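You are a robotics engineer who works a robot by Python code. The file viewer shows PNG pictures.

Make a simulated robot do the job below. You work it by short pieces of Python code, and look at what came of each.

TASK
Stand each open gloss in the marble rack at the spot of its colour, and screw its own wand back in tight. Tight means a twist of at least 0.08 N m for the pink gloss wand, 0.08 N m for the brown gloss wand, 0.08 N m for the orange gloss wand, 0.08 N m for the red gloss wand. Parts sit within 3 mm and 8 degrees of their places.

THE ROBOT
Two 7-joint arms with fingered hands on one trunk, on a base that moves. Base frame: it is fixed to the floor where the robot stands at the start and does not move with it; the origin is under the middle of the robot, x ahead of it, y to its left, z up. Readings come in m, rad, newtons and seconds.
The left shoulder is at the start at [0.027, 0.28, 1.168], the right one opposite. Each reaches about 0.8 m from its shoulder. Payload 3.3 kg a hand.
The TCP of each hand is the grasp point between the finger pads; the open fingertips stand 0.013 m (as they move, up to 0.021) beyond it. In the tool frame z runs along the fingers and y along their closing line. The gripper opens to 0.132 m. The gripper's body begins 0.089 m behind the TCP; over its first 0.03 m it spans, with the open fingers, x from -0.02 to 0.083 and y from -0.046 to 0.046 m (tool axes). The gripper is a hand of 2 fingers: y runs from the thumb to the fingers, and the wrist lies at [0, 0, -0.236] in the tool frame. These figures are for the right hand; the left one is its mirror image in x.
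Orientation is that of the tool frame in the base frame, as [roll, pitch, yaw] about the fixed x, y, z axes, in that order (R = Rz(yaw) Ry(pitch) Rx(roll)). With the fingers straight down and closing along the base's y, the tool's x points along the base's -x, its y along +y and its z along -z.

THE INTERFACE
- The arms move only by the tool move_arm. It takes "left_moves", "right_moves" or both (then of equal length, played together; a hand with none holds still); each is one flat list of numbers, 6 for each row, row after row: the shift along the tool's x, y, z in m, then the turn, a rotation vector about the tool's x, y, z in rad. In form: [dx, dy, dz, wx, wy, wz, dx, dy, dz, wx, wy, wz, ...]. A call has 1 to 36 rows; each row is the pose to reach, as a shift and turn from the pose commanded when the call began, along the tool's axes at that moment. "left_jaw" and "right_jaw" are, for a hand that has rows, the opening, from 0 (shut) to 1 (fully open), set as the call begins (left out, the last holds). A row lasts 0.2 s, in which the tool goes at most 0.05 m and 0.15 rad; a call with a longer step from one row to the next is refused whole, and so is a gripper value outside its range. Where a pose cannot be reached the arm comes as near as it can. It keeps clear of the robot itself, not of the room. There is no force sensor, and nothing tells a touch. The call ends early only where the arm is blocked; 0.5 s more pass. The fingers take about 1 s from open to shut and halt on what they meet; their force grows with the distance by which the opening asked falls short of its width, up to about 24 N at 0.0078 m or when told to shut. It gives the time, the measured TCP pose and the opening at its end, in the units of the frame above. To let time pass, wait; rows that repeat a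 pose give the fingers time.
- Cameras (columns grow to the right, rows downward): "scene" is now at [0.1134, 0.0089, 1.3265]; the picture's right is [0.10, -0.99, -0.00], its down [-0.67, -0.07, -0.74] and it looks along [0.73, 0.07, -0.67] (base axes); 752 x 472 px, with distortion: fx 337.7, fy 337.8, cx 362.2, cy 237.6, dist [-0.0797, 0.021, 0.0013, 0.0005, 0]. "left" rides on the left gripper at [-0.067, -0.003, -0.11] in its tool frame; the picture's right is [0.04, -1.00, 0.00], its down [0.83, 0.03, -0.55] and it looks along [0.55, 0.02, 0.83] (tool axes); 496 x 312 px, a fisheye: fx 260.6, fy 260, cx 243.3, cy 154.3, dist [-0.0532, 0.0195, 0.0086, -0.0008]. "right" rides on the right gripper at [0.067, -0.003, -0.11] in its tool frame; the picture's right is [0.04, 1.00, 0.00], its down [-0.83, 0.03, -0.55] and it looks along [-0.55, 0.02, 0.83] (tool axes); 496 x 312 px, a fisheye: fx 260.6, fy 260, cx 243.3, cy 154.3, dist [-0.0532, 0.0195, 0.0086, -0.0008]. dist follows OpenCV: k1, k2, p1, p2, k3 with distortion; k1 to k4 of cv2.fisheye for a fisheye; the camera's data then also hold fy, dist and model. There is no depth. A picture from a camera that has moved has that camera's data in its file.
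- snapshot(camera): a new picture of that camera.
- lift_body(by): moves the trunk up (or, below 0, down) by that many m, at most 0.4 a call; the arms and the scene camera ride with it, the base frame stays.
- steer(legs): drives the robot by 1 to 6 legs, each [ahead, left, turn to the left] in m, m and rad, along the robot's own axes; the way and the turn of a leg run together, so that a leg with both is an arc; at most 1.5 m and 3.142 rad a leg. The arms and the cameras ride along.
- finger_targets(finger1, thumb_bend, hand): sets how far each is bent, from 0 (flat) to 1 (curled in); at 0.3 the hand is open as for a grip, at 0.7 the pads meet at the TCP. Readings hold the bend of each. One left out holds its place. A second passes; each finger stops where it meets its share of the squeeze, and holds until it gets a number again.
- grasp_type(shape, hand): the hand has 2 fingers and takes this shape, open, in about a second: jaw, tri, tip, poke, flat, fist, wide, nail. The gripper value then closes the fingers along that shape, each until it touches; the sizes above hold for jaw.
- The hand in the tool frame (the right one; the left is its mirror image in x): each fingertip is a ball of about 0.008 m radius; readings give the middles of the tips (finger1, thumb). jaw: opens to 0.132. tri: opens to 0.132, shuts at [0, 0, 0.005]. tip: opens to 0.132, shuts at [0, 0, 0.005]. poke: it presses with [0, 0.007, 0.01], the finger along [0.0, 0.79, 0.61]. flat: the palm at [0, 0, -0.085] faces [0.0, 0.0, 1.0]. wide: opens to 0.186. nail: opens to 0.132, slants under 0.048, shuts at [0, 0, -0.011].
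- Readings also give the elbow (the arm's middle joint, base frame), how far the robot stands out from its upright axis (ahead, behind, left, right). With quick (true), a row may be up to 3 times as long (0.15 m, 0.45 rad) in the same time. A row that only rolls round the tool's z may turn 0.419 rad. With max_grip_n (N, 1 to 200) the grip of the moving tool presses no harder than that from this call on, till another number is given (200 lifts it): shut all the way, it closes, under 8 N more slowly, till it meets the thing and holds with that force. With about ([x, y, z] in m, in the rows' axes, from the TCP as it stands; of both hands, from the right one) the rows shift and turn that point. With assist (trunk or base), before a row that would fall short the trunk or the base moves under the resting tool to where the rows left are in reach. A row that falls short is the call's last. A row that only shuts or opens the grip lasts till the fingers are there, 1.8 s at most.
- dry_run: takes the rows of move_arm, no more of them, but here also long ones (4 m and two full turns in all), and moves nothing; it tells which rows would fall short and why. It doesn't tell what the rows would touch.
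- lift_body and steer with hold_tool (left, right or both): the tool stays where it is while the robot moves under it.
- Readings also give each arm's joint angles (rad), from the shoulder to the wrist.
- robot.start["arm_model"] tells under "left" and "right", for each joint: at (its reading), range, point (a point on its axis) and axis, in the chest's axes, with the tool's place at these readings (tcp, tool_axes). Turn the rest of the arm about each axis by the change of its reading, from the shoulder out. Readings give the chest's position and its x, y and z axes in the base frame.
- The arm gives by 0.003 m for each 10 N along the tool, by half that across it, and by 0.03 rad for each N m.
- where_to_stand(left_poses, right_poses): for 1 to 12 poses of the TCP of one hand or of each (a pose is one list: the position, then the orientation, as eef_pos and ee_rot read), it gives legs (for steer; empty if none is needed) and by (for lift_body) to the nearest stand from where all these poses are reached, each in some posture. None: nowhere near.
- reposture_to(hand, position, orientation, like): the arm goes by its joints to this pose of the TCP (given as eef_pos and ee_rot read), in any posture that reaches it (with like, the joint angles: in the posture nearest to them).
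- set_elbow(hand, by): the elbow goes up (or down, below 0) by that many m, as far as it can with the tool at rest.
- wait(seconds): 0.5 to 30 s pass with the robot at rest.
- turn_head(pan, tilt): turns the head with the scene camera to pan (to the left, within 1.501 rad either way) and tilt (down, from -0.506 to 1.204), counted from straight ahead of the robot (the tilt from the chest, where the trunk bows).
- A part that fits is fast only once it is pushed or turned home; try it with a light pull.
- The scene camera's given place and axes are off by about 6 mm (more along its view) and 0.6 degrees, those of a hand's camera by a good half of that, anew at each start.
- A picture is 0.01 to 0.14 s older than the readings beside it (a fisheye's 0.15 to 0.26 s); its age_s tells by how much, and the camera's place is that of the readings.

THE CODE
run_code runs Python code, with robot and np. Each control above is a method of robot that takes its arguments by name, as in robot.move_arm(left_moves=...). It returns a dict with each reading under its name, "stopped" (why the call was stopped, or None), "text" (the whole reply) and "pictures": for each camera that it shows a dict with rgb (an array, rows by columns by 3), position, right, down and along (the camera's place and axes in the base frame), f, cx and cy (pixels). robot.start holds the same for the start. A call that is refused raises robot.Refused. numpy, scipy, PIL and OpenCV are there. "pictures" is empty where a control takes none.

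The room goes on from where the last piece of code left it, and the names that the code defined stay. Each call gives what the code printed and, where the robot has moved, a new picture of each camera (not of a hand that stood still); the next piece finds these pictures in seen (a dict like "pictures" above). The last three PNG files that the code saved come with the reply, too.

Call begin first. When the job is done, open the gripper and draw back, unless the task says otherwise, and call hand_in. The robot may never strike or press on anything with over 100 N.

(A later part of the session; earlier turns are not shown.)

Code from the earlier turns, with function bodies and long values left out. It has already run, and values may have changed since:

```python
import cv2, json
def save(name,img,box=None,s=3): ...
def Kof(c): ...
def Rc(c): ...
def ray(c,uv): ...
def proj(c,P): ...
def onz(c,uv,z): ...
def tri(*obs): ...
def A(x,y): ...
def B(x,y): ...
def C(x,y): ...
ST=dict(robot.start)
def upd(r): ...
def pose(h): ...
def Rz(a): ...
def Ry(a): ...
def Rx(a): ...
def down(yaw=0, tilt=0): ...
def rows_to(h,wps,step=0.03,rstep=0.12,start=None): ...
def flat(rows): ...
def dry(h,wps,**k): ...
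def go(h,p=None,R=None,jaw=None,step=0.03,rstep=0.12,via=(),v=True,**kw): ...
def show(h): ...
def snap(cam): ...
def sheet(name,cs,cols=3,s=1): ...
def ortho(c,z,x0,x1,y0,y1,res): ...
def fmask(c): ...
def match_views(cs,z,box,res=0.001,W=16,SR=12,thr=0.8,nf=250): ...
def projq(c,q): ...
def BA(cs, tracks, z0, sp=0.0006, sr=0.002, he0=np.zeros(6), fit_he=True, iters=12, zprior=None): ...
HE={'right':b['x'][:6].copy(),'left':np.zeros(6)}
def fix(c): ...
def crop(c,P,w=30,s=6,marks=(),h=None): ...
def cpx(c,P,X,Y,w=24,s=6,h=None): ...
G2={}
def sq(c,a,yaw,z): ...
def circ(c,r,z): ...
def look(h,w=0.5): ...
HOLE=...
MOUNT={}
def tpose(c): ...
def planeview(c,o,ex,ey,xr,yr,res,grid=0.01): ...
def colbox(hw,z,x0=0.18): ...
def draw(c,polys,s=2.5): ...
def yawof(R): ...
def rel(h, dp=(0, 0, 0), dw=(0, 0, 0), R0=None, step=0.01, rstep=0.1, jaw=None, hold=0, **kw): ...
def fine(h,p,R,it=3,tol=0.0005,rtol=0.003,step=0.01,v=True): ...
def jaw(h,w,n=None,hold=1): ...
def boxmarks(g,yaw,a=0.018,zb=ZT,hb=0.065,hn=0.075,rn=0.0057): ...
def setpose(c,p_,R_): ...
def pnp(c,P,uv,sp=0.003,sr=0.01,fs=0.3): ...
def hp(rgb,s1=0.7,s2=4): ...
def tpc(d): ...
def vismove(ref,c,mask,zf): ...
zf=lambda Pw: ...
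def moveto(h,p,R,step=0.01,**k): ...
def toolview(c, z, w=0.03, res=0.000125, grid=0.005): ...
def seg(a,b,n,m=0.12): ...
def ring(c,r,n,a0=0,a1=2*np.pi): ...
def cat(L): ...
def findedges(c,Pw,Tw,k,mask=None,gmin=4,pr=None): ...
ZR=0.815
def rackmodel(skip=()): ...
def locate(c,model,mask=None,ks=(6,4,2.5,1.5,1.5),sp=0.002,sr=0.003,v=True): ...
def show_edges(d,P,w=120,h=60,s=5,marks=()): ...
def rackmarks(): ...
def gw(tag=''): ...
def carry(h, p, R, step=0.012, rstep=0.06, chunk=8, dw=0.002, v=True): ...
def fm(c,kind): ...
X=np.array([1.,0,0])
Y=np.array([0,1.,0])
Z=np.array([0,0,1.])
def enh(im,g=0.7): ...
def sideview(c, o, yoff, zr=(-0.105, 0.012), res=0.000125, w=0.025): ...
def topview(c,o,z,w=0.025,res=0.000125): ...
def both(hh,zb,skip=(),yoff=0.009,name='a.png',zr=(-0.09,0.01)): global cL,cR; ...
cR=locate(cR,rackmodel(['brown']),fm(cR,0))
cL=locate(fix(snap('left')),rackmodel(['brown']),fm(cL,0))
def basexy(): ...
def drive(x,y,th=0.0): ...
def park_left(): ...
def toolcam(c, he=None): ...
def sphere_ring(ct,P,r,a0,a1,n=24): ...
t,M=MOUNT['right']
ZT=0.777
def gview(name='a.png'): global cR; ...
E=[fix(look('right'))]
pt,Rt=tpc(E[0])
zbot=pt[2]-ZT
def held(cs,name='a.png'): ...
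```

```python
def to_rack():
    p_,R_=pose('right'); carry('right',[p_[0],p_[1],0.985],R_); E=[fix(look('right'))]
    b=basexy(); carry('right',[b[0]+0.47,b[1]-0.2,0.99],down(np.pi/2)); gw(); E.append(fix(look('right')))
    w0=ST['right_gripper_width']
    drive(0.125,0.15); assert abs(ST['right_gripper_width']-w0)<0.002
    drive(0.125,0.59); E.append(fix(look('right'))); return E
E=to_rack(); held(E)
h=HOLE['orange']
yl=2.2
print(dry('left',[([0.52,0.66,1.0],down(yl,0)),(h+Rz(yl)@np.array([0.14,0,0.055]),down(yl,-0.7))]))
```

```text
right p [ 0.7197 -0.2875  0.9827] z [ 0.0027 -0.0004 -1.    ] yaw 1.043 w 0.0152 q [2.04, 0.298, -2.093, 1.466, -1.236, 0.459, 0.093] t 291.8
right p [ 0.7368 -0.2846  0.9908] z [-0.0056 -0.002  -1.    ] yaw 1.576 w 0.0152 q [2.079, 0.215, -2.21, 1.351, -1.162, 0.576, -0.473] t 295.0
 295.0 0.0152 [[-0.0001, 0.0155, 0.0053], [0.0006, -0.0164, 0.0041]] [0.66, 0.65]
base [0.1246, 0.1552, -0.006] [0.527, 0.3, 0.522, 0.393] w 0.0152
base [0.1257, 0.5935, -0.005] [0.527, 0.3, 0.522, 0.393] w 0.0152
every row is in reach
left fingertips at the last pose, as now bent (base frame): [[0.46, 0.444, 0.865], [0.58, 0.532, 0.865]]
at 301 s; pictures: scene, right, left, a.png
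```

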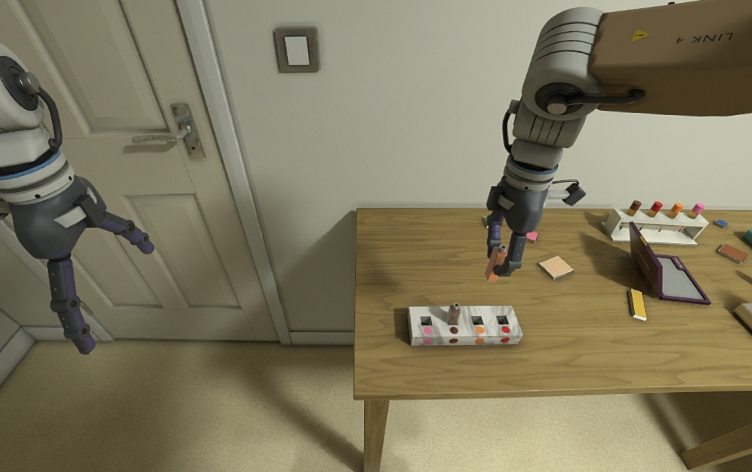

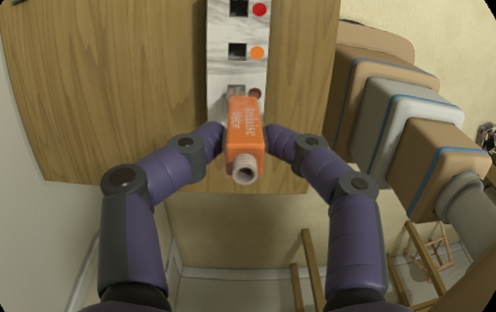

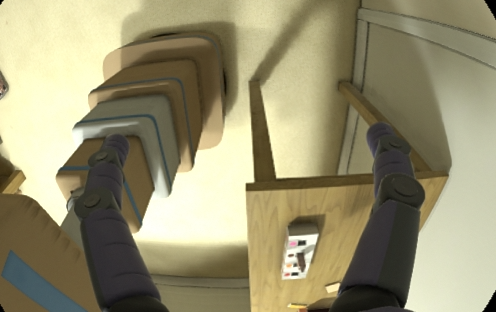

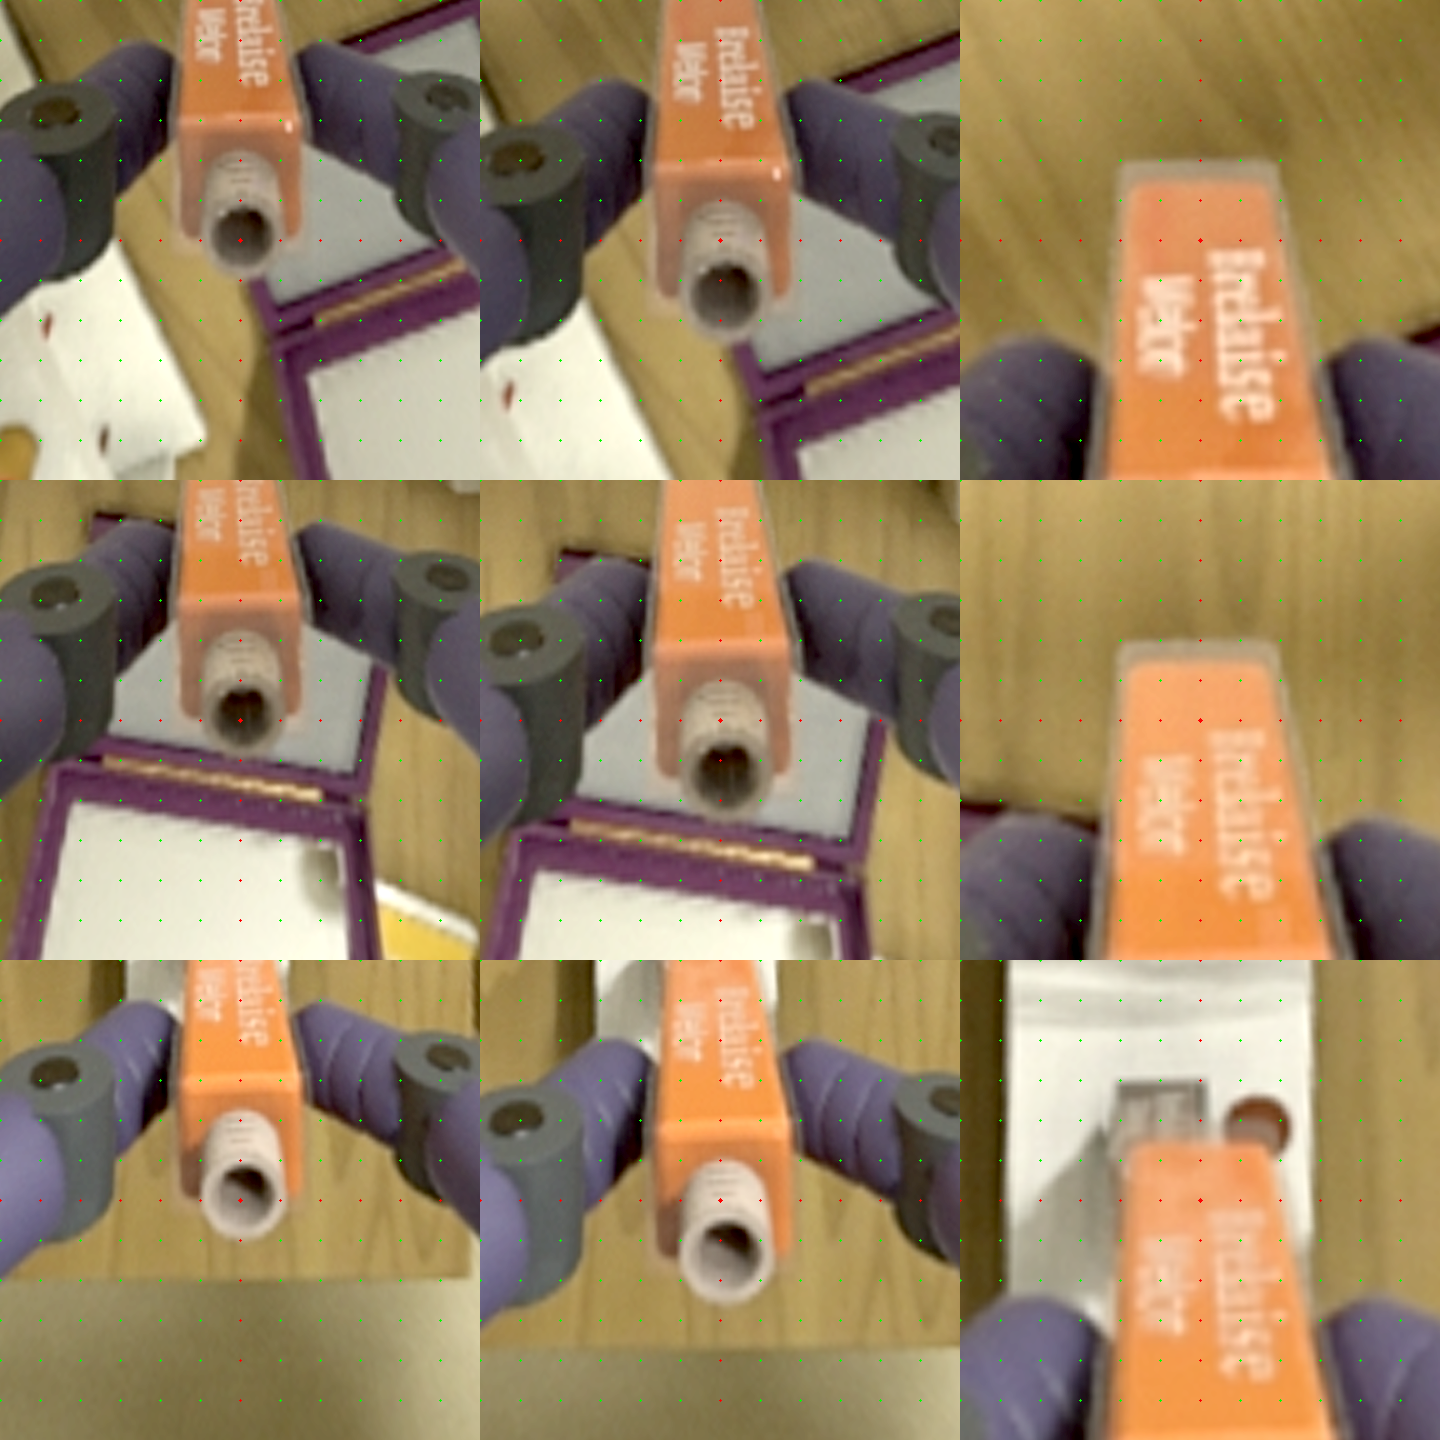

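```python
yl=2.4
def left_watch(h,yl,d=0.14,z=0.87,tilt=-0.7):
    P=np.array([h[0],h[1],0])+Rz(yl)@np.array([d,0,z]); p_,R_=pose('left')
    if np.linalg.norm(p_-P)>0.12: go('left',P+Rz(yl)@np.array([0.06,0,0.1]),down(yl,tilt/2),v=False)
    go('left',P,down(yl,tilt))
carry('right',[h[0],h[1],0.94],down(np.pi/2))
left_watch(h,yl)
moveto('right',[h[0],h[1],ZR+zbot+0.015],down(np.pi/2),step=0.008)
PLACED=['brown']
def occl(c,m,items):
    # mask out upright boxes: (xy,half,z0,z1)
    for xy,hw,z0,z1 in items:
        q=np.vstack([sq(xy,2*hw,0,z) for z in np.linspace(z0,z1,4)]); cv2.fillConvexPoly(m,cv2.convexHull(np.round(proj(c,q)).astype(np.int32)),0)
    return m
def loc2(hh,zb,skip=None,ztop=0.868):
    global cR,cL
    skip=PLACED if skip is None else skip
    cR=fix(look('right')); cL=fix(snap('left'))
    items=[(HOLE[n],0.011,ZR,ztop) for n in skip]+([(hh,0.012,max(zb,ZR),zb+0.075)] if zb else [])
    cR=locate(cR,rackmodel(skip),occl(cR,fm(cR,0),items)); cL=locate(cL,rackmodel(skip),occl(cL,fm(cL,0),items))
def diagview(c,o,zr,res=0.000125,w=0.025):
    d=np.array([o[0],o[1],0])-c['position']; d[2]=0; d/=np.linalg.norm(d); e=np.cross(d,Z)
    return planeview(c,np.array([o[0],o[1],ZR]),e,-Z,(-w,w),zr,res,0.005),e
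def rview(c,o,z,w=0.025,res=0.000125):
    # as the right camera sees it at yaw 90: right = -x, down = +y
    return planeview(c,np.array([o[0],o[1],z]),-X,Y,(-w,w),(-w,w),res,0.005)
def both2(hh,zb,name='a.png'):
    loc2(hh,zb); a,e=diagview(cL,hh,(-0.09,0.0101)); a=a[:800,:400]
    T=[enh(rview(cR,hh,z)[:400,:400]) for z in (zb+0.0745,zb+0.065,zb,ZR)]
    save(name,np.hstack([a,np.vstack(T[:2]),np.vstack(T[2:])]),None,1.2); pt,Rt=tpc(cR)
    print('left picture right =',e,'| tcp-hole',(pt-hh)*1000,'foot',(pt+Rt[:,2]*zbot-hh)*1000,'yaw',np.degrees(yawof(Rt)).round(1),ST['right_gripper_width']); return pt,Rt
pt,Rt=both2(h,ZR+0.015)
```

```text
right p [0.5984 0.3767 0.9405] z [ 0.0016  0.004  -1.    ] yaw 1.573 w 0.0152 q [1.969, 0.253, -2.231, 1.349, -1.087, 0.473, -0.482] t 302.9
left p [0.4975 0.4703 0.8689] z [ 0.4802 -0.434  -0.7623] yaw 2.403 w 0.1319 q [1.538, -0.264, -1.997, 1.616, -0.805, -0.698, 0.997] t 308.4
locate: n 140 med 0.23 corr [ 0.3258 -2.128  -1.0154 -1.6641 -0.0795 -1.2308]
locate: n 231 med 0.25 corr [-0.0203  0.298  -0.7035 -0.849  -0.4667 -1.8834]
left picture right = [-0.6759 -0.737   0.    ] | tcp-hole [ 0.1186  0.6081 64.1609] foot [ 0.103   0.7319 15.3587] yaw 89.8 0.0152
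at 312 s; pictures: scene, right, left, a.png
```

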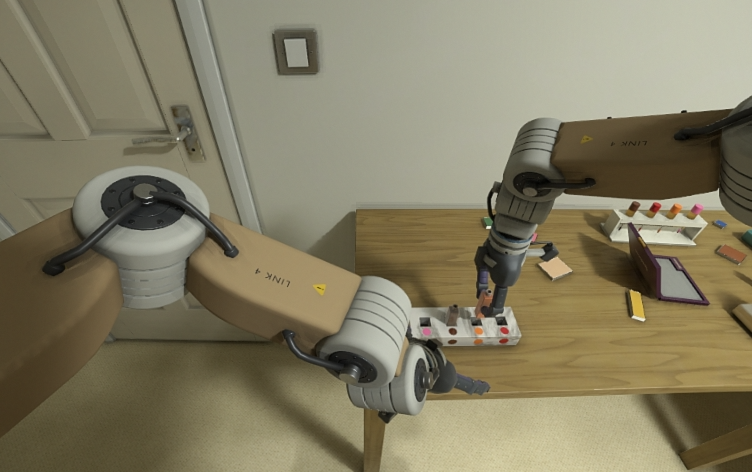

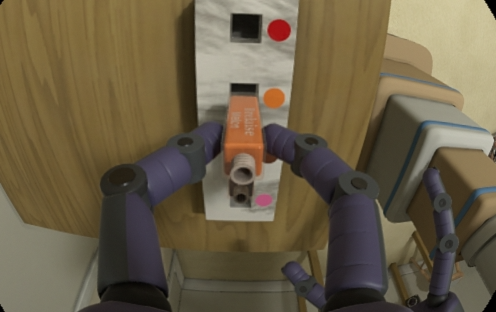

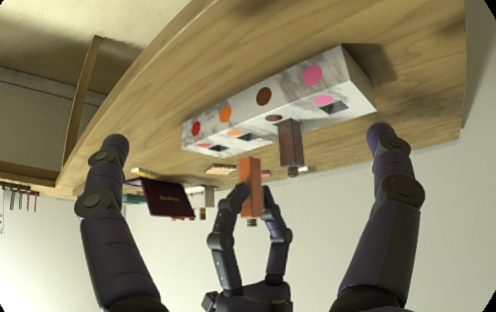

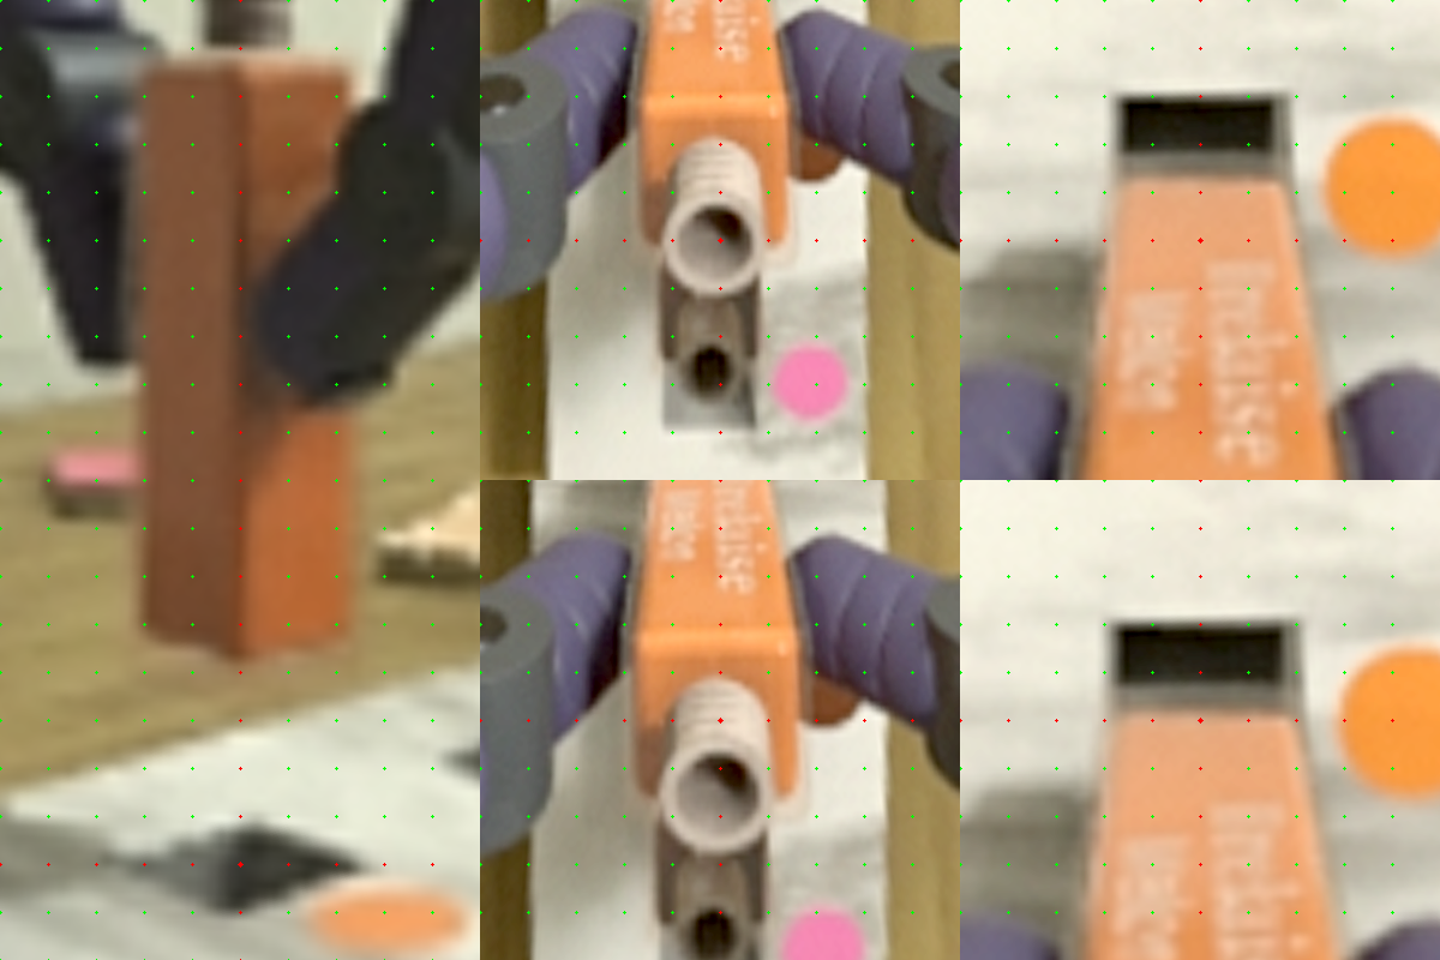

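```python
ZT=0.7795; zbot=0.046
rel('right',[0,0.0008,-0.015],[0,0,0.003],Rt,step=0.004)
pt,Rt=both2(h,ZR+0.003)
```

```text
locate: n 137 med 0.26 corr [ 0.8567 -0.287   0.0041 -2.0306  1.5087 -0.8716]
locate: n 217 med 0.26 corr [ 0.086   0.2964 -0.6835 -0.6304 -0.775  -2.1363]
left picture right = [-0.6761 -0.7368  0.    ] | tcp-hole [-0.0605  1.8587 49.3919] foot [-0.1539  1.9799  3.3921] yaw 89.8 0.0152
at 314 s; pictures: scene, right, a.png
```

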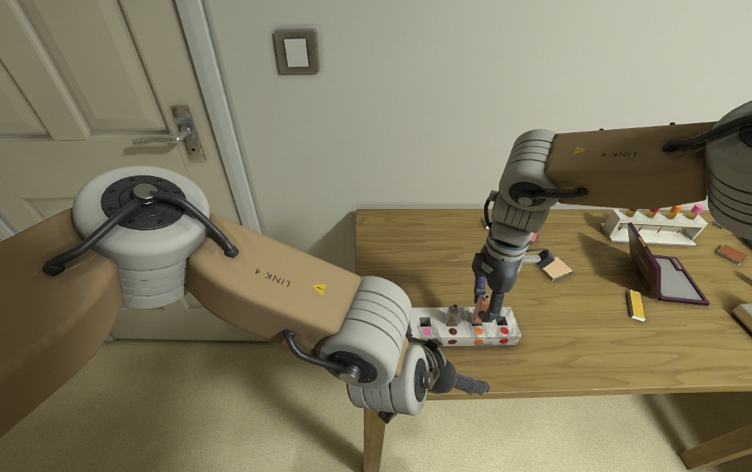

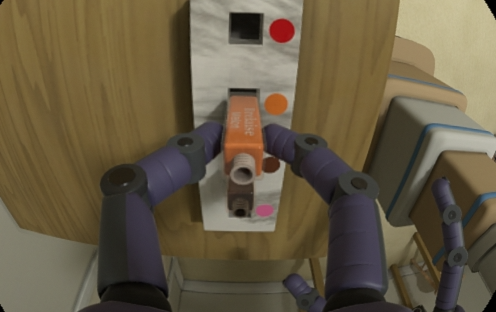

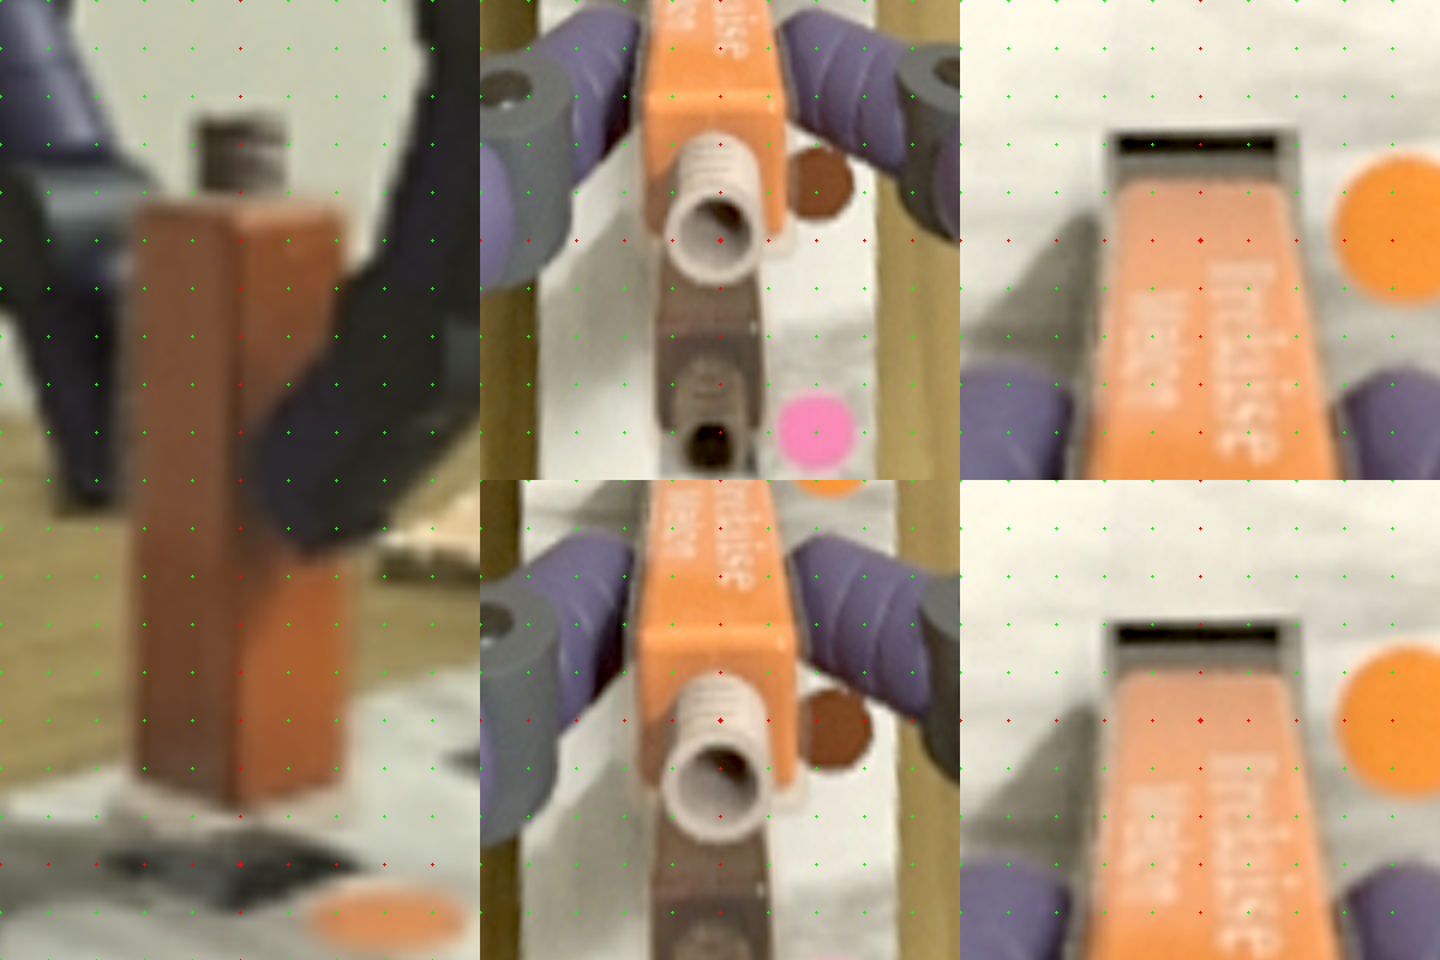

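```python
rel('right',[0,-0.0002,-0.009],[0,0,0],Rt,step=0.002)
pt,Rt=both2(h,ZR-0.005)
```

```text
locate: n 132 med 0.23 corr [ 1.3287 -0.1875  0.0336 -2.952   1.365  -2.3578]
locate: n 204 med 0.26 corr [ 0.4298  0.365  -0.7864 -0.9758 -0.8536 -2.1018]
left picture right = [-0.6767 -0.7363  0.    ] | tcp-hole [-0.1904  1.6546 41.0344] foot [-0.2849  1.7841 -4.9653] yaw 90.3 0.0152
at 315 s; pictures: scene, right, a.png
```

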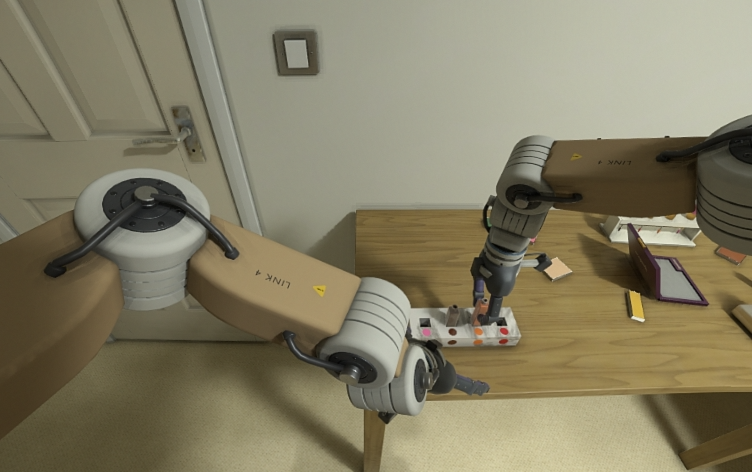

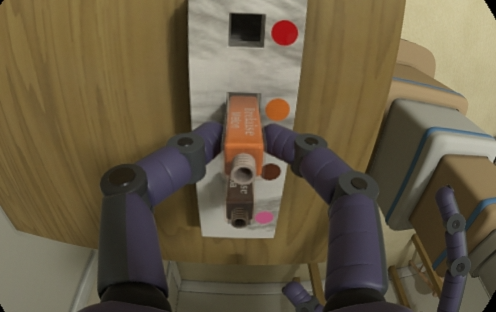

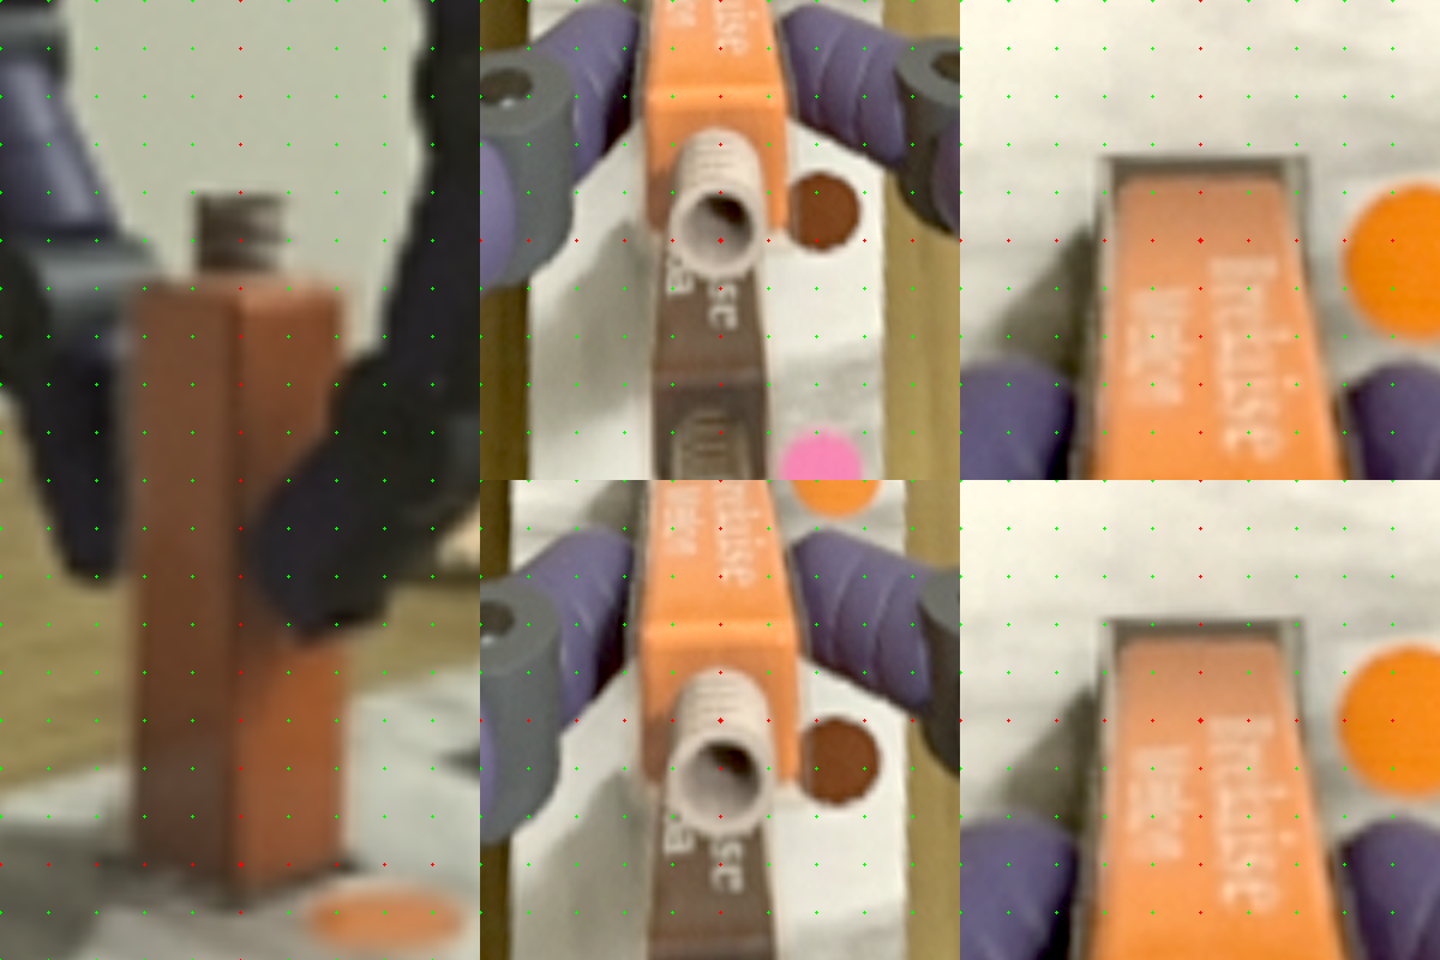

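```python
rel('right',[0,-0.0002,-0.018],[0,0,0],Rt,step=0.003)
pt,Rt=both2(h,ZR-0.022)
jaw('right',0.034)
pt,Rt=both2(h,ZR-0.022,'b.png')
```

```text
locate: n 128 med 0.24 corr [ 0.5596 -0.815  -0.2629 -3.4273  0.8224 -1.5184]
locate: n 198 med 0.26 corr [ 0.2593  0.2796 -0.8516 -1.1455 -0.7552 -2.1202]
left picture right = [-0.6764 -0.7366  0.    ] | tcp-hole [-0.1927  1.4936 22.9182] foot [ -0.3375   1.6073 -23.0815] yaw 90.2 0.0152
width 0.0336 [[-0.0002, 0.0244, 0.0056], [-0.0004, -0.026, 0.005]]
locate: n 127 med 0.2 corr [ 0.6407 -0.7395 -0.1229 -3.1202  1.2381 -2.4993]
locate: n 196 med 0.31 corr [-0.0021  0.2662 -0.6113 -0.374  -0.6278 -1.8152]
left picture right = [-0.6758 -0.7371  0.    ] | tcp-hole [ 0.0443  1.1303 22.6359] foot [ -0.0911   1.2292 -23.3637] yaw 90.3 0.034
at 319 s; pictures: scene, right, a.png, b.png
```

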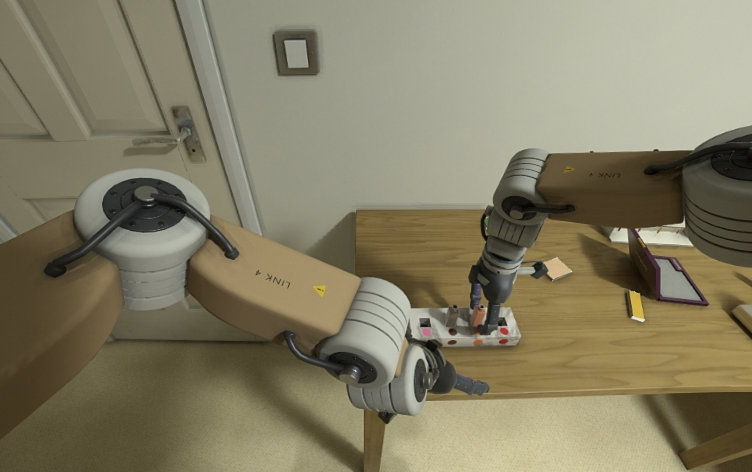

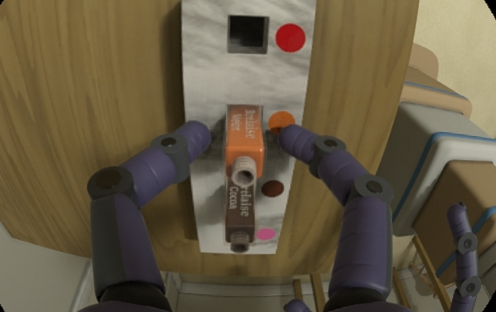

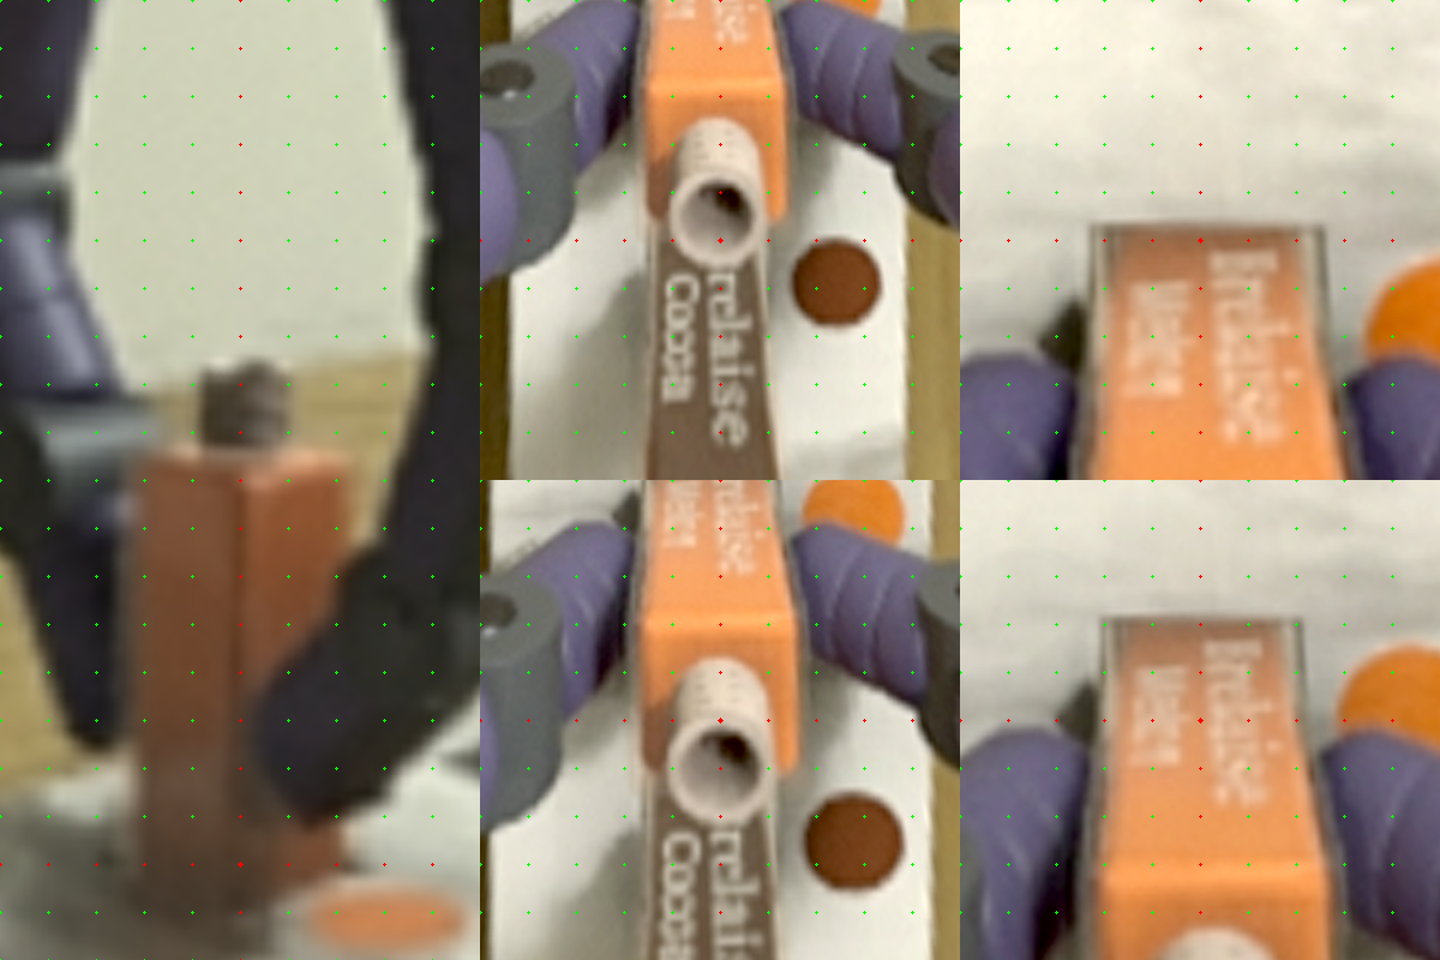

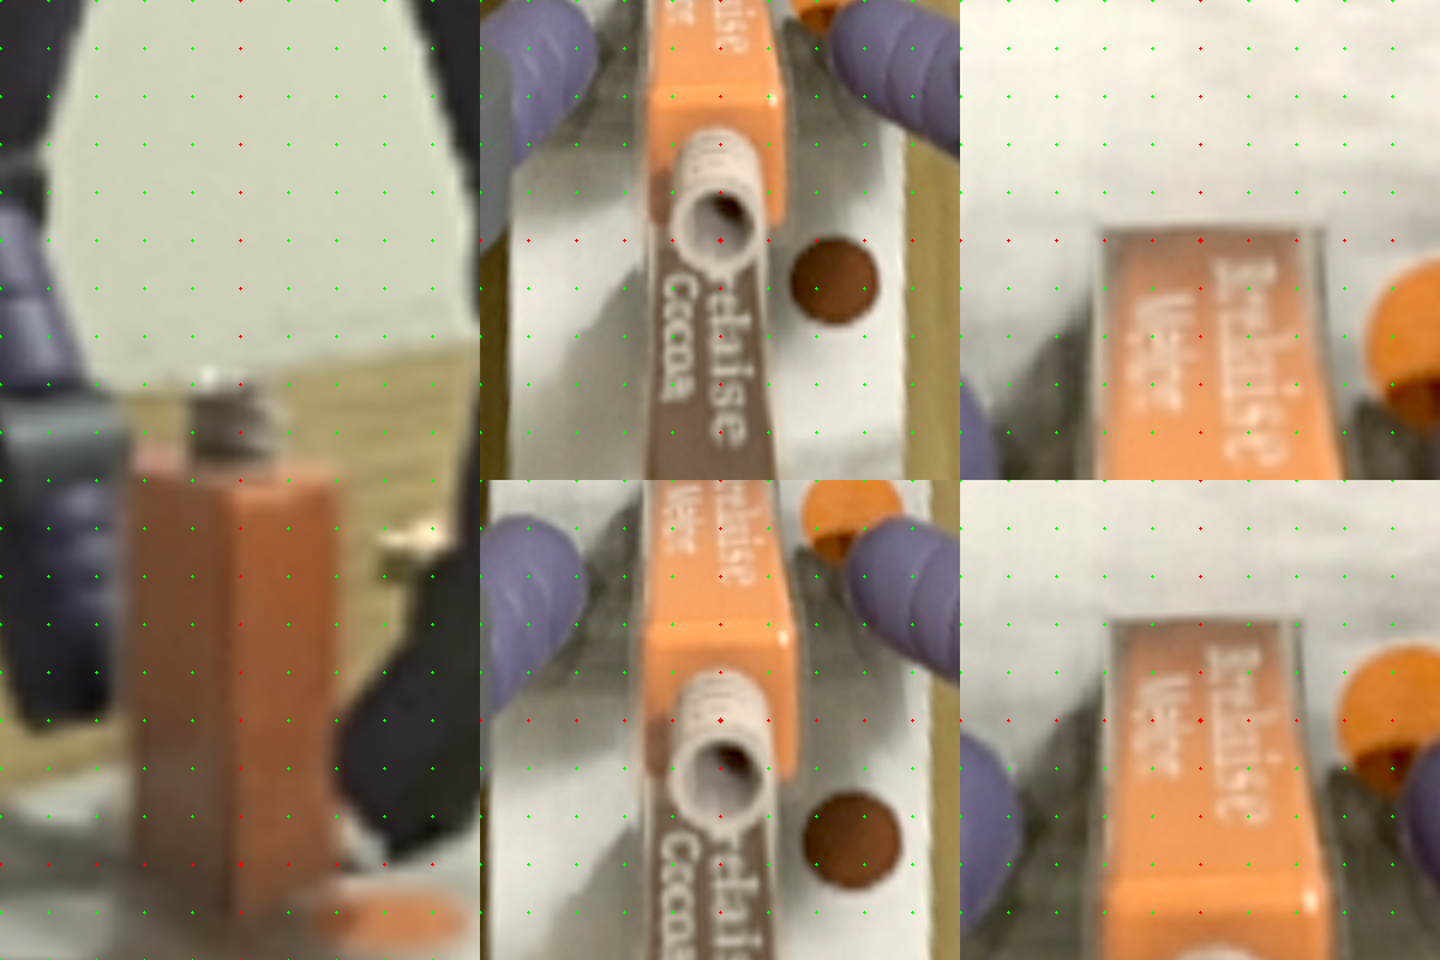

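```python
rel('right',[0,0,0.09],step=0.015); PLACED=['brown','orange']
loc2(h,None)
save('a.png',np.hstack([diagview(cL,HOLE[n],(-0.07,0.0101))[0][:640,:400] for n in PLACED]+[np.vstack([enh(rview(cR,HOLE[n],0.8655,w=0.02)[:320,:320]) for n in PLACED])]),None,1.3)
```

```text
locate: n 162 med 0.25 corr [ 0.9735 -1.4674  0.0432 -1.6856  0.6247 -1.3958]
locate: n 204 med 0.24 corr [ 0.4023  0.2686 -0.7958 -0.627  -0.6884 -2.2874]
at 321 s; pictures: scene, right, a.png
```

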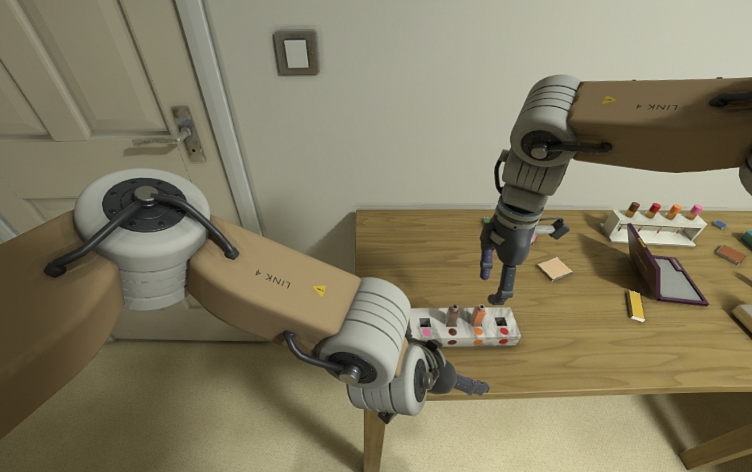

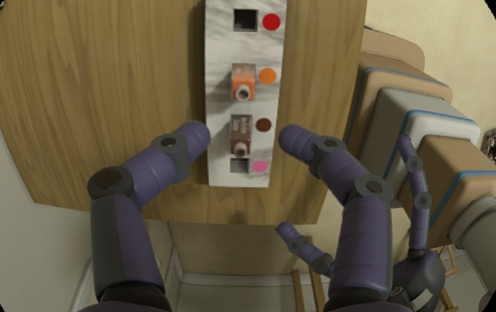

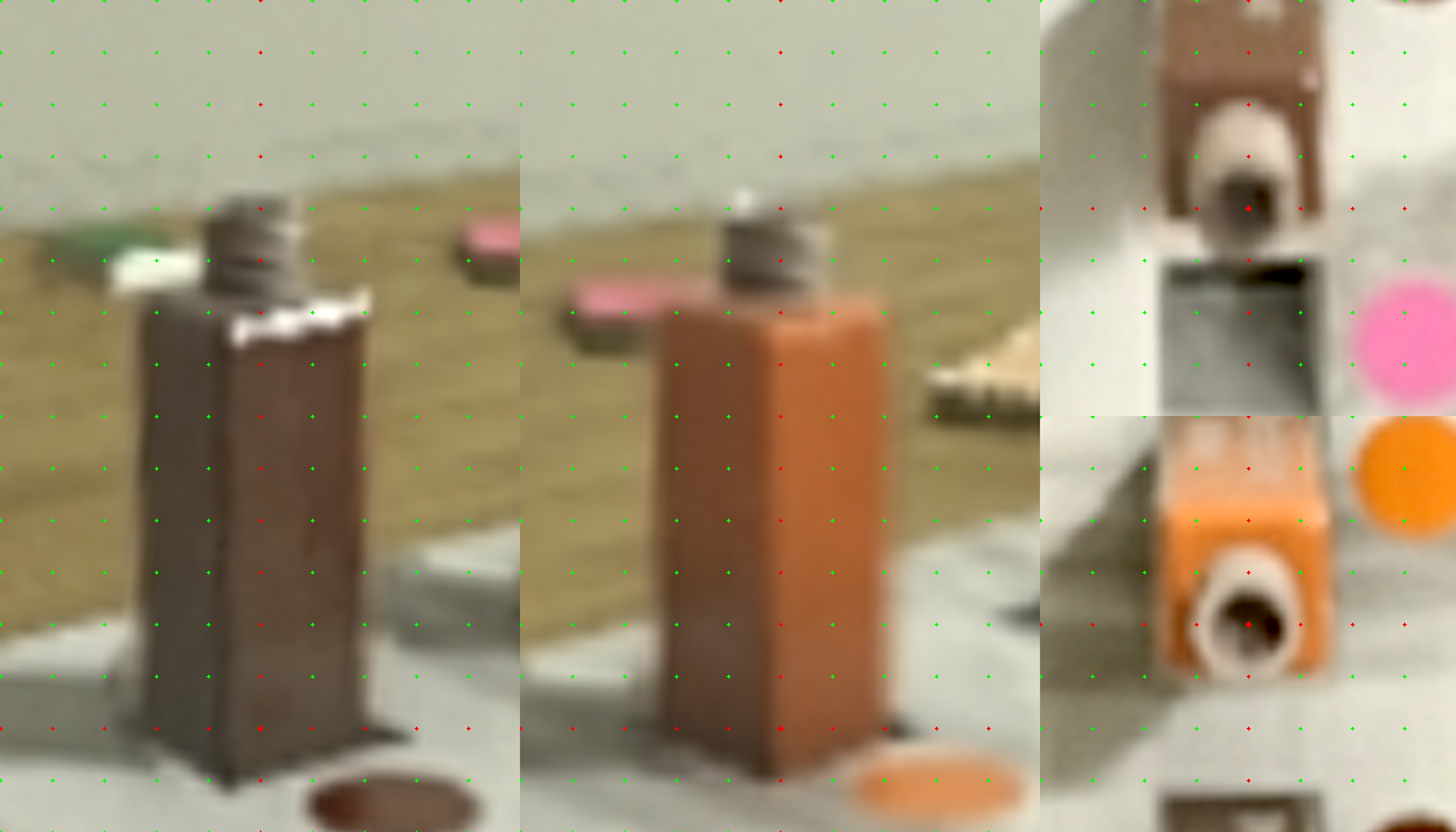

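```python
def leave_rack():
    p_,R_=pose('left'); b=basexy()
    go('left',[b[0]+0.36,b[1]+0.30,1.06],down(1.57,0),via=[(p_+Rz(yl)@np.array([0.05,0,0.1]),down(yl,-0.35))],v=False)
    p_,R_=pose('right'); go('right',[b[0]+0.45,b[1]-0.22,1.01],R_,via=[([p_[0],p_[1],1.0],None)],v=False)
leave_rack()
drive(0.125,0.1); drive(0.27,-0.12)
g=G2['red']+np.array([0.0012,0.0015,0]); yo=np.radians(75)
go('right',[g[0],g[1],0.93],down(yo),jaw=0.036/0.132,via=[([g[0],g[1],1.0],down(yo))])
def gview(name='a.png'):
    global cR
    cR=fix(look('right')); pt,Rt=tpc(cR); print('tcp',pt,'z',Rt[:,2],'yaw',np.degrees(yawof(Rt)).round(1))
    sheet(name,[enh(toolview(cR,(pt[2]-z))[:480,:480]) for z in (ZT+0.0735,ZT+0.0645,ZT)],3); return pt,Rt
moveto('right',[g[0],g[1],0.872],down(yo)); pt,Rt=gview()
```

```text
base [0.1285, 0.1093, 0.011] [0.515, 0.3, 0.514, 0.423] w 0.0338
base [0.2765, -0.1223, 0.01] [0.514, 0.307, 0.515, 0.423] w 0.0338
right p [ 0.7036 -0.3476  0.9265] z [ 0.0001 -0.0021 -1.    ] yaw 1.308 w 0.0356 q [1.93, 0.412, -2.114, 1.632, -1.154, 0.283, -0.105] t 334.3
tcp [ 0.7017 -0.35    0.8727] z [-0.0015  0.005  -1.    ] yaw 75.0
at 337 s; pictures: scene, right, left, a.png
```

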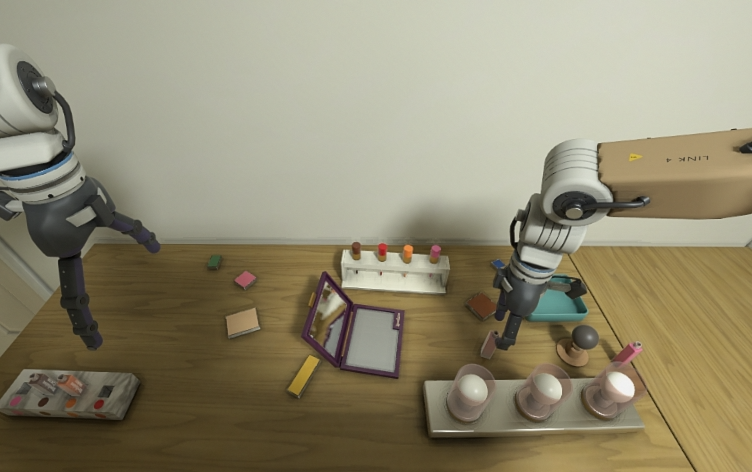

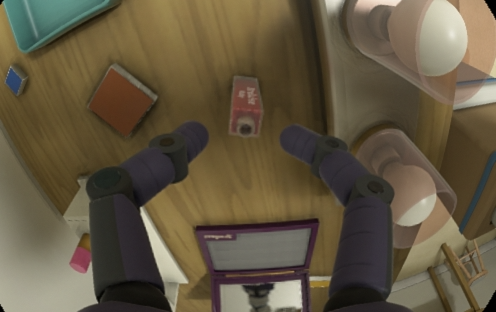

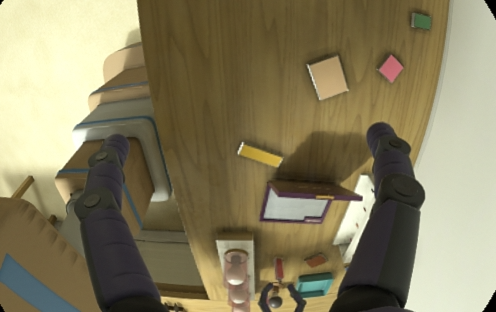

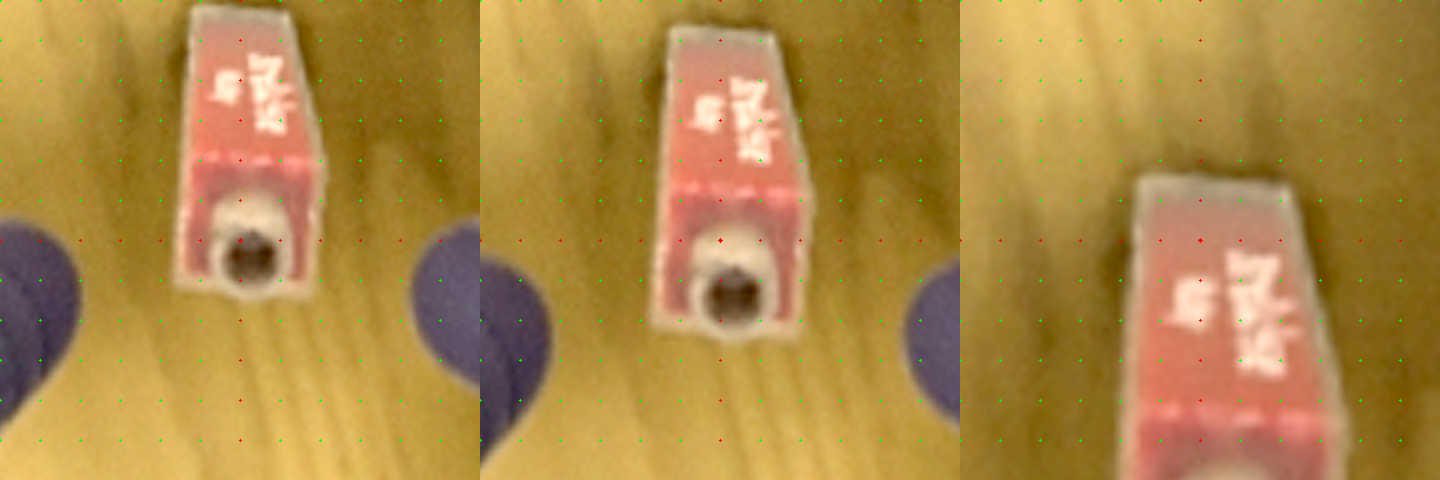

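```python
rel('right',Rt@np.array([-0.002,0.0014,0.012]),[0,0,np.radians(-3.8)],Rt,step=0.005); pt,Rt=gview('b.png')
rel('right',[0,0,0.8255-pt[2]],R0=Rt,step=0.005); pt,Rt=gview()
```

```text
tcp [ 0.6992 -0.3479  0.86  ] z [-0.0027  0.0034 -1.    ] yaw 71.3
tcp [ 0.7    -0.3485  0.8258] z [-0.0026  0.0034 -1.    ] yaw 71.3
at 341 s; pictures: scene, right, b.png, a.png
```

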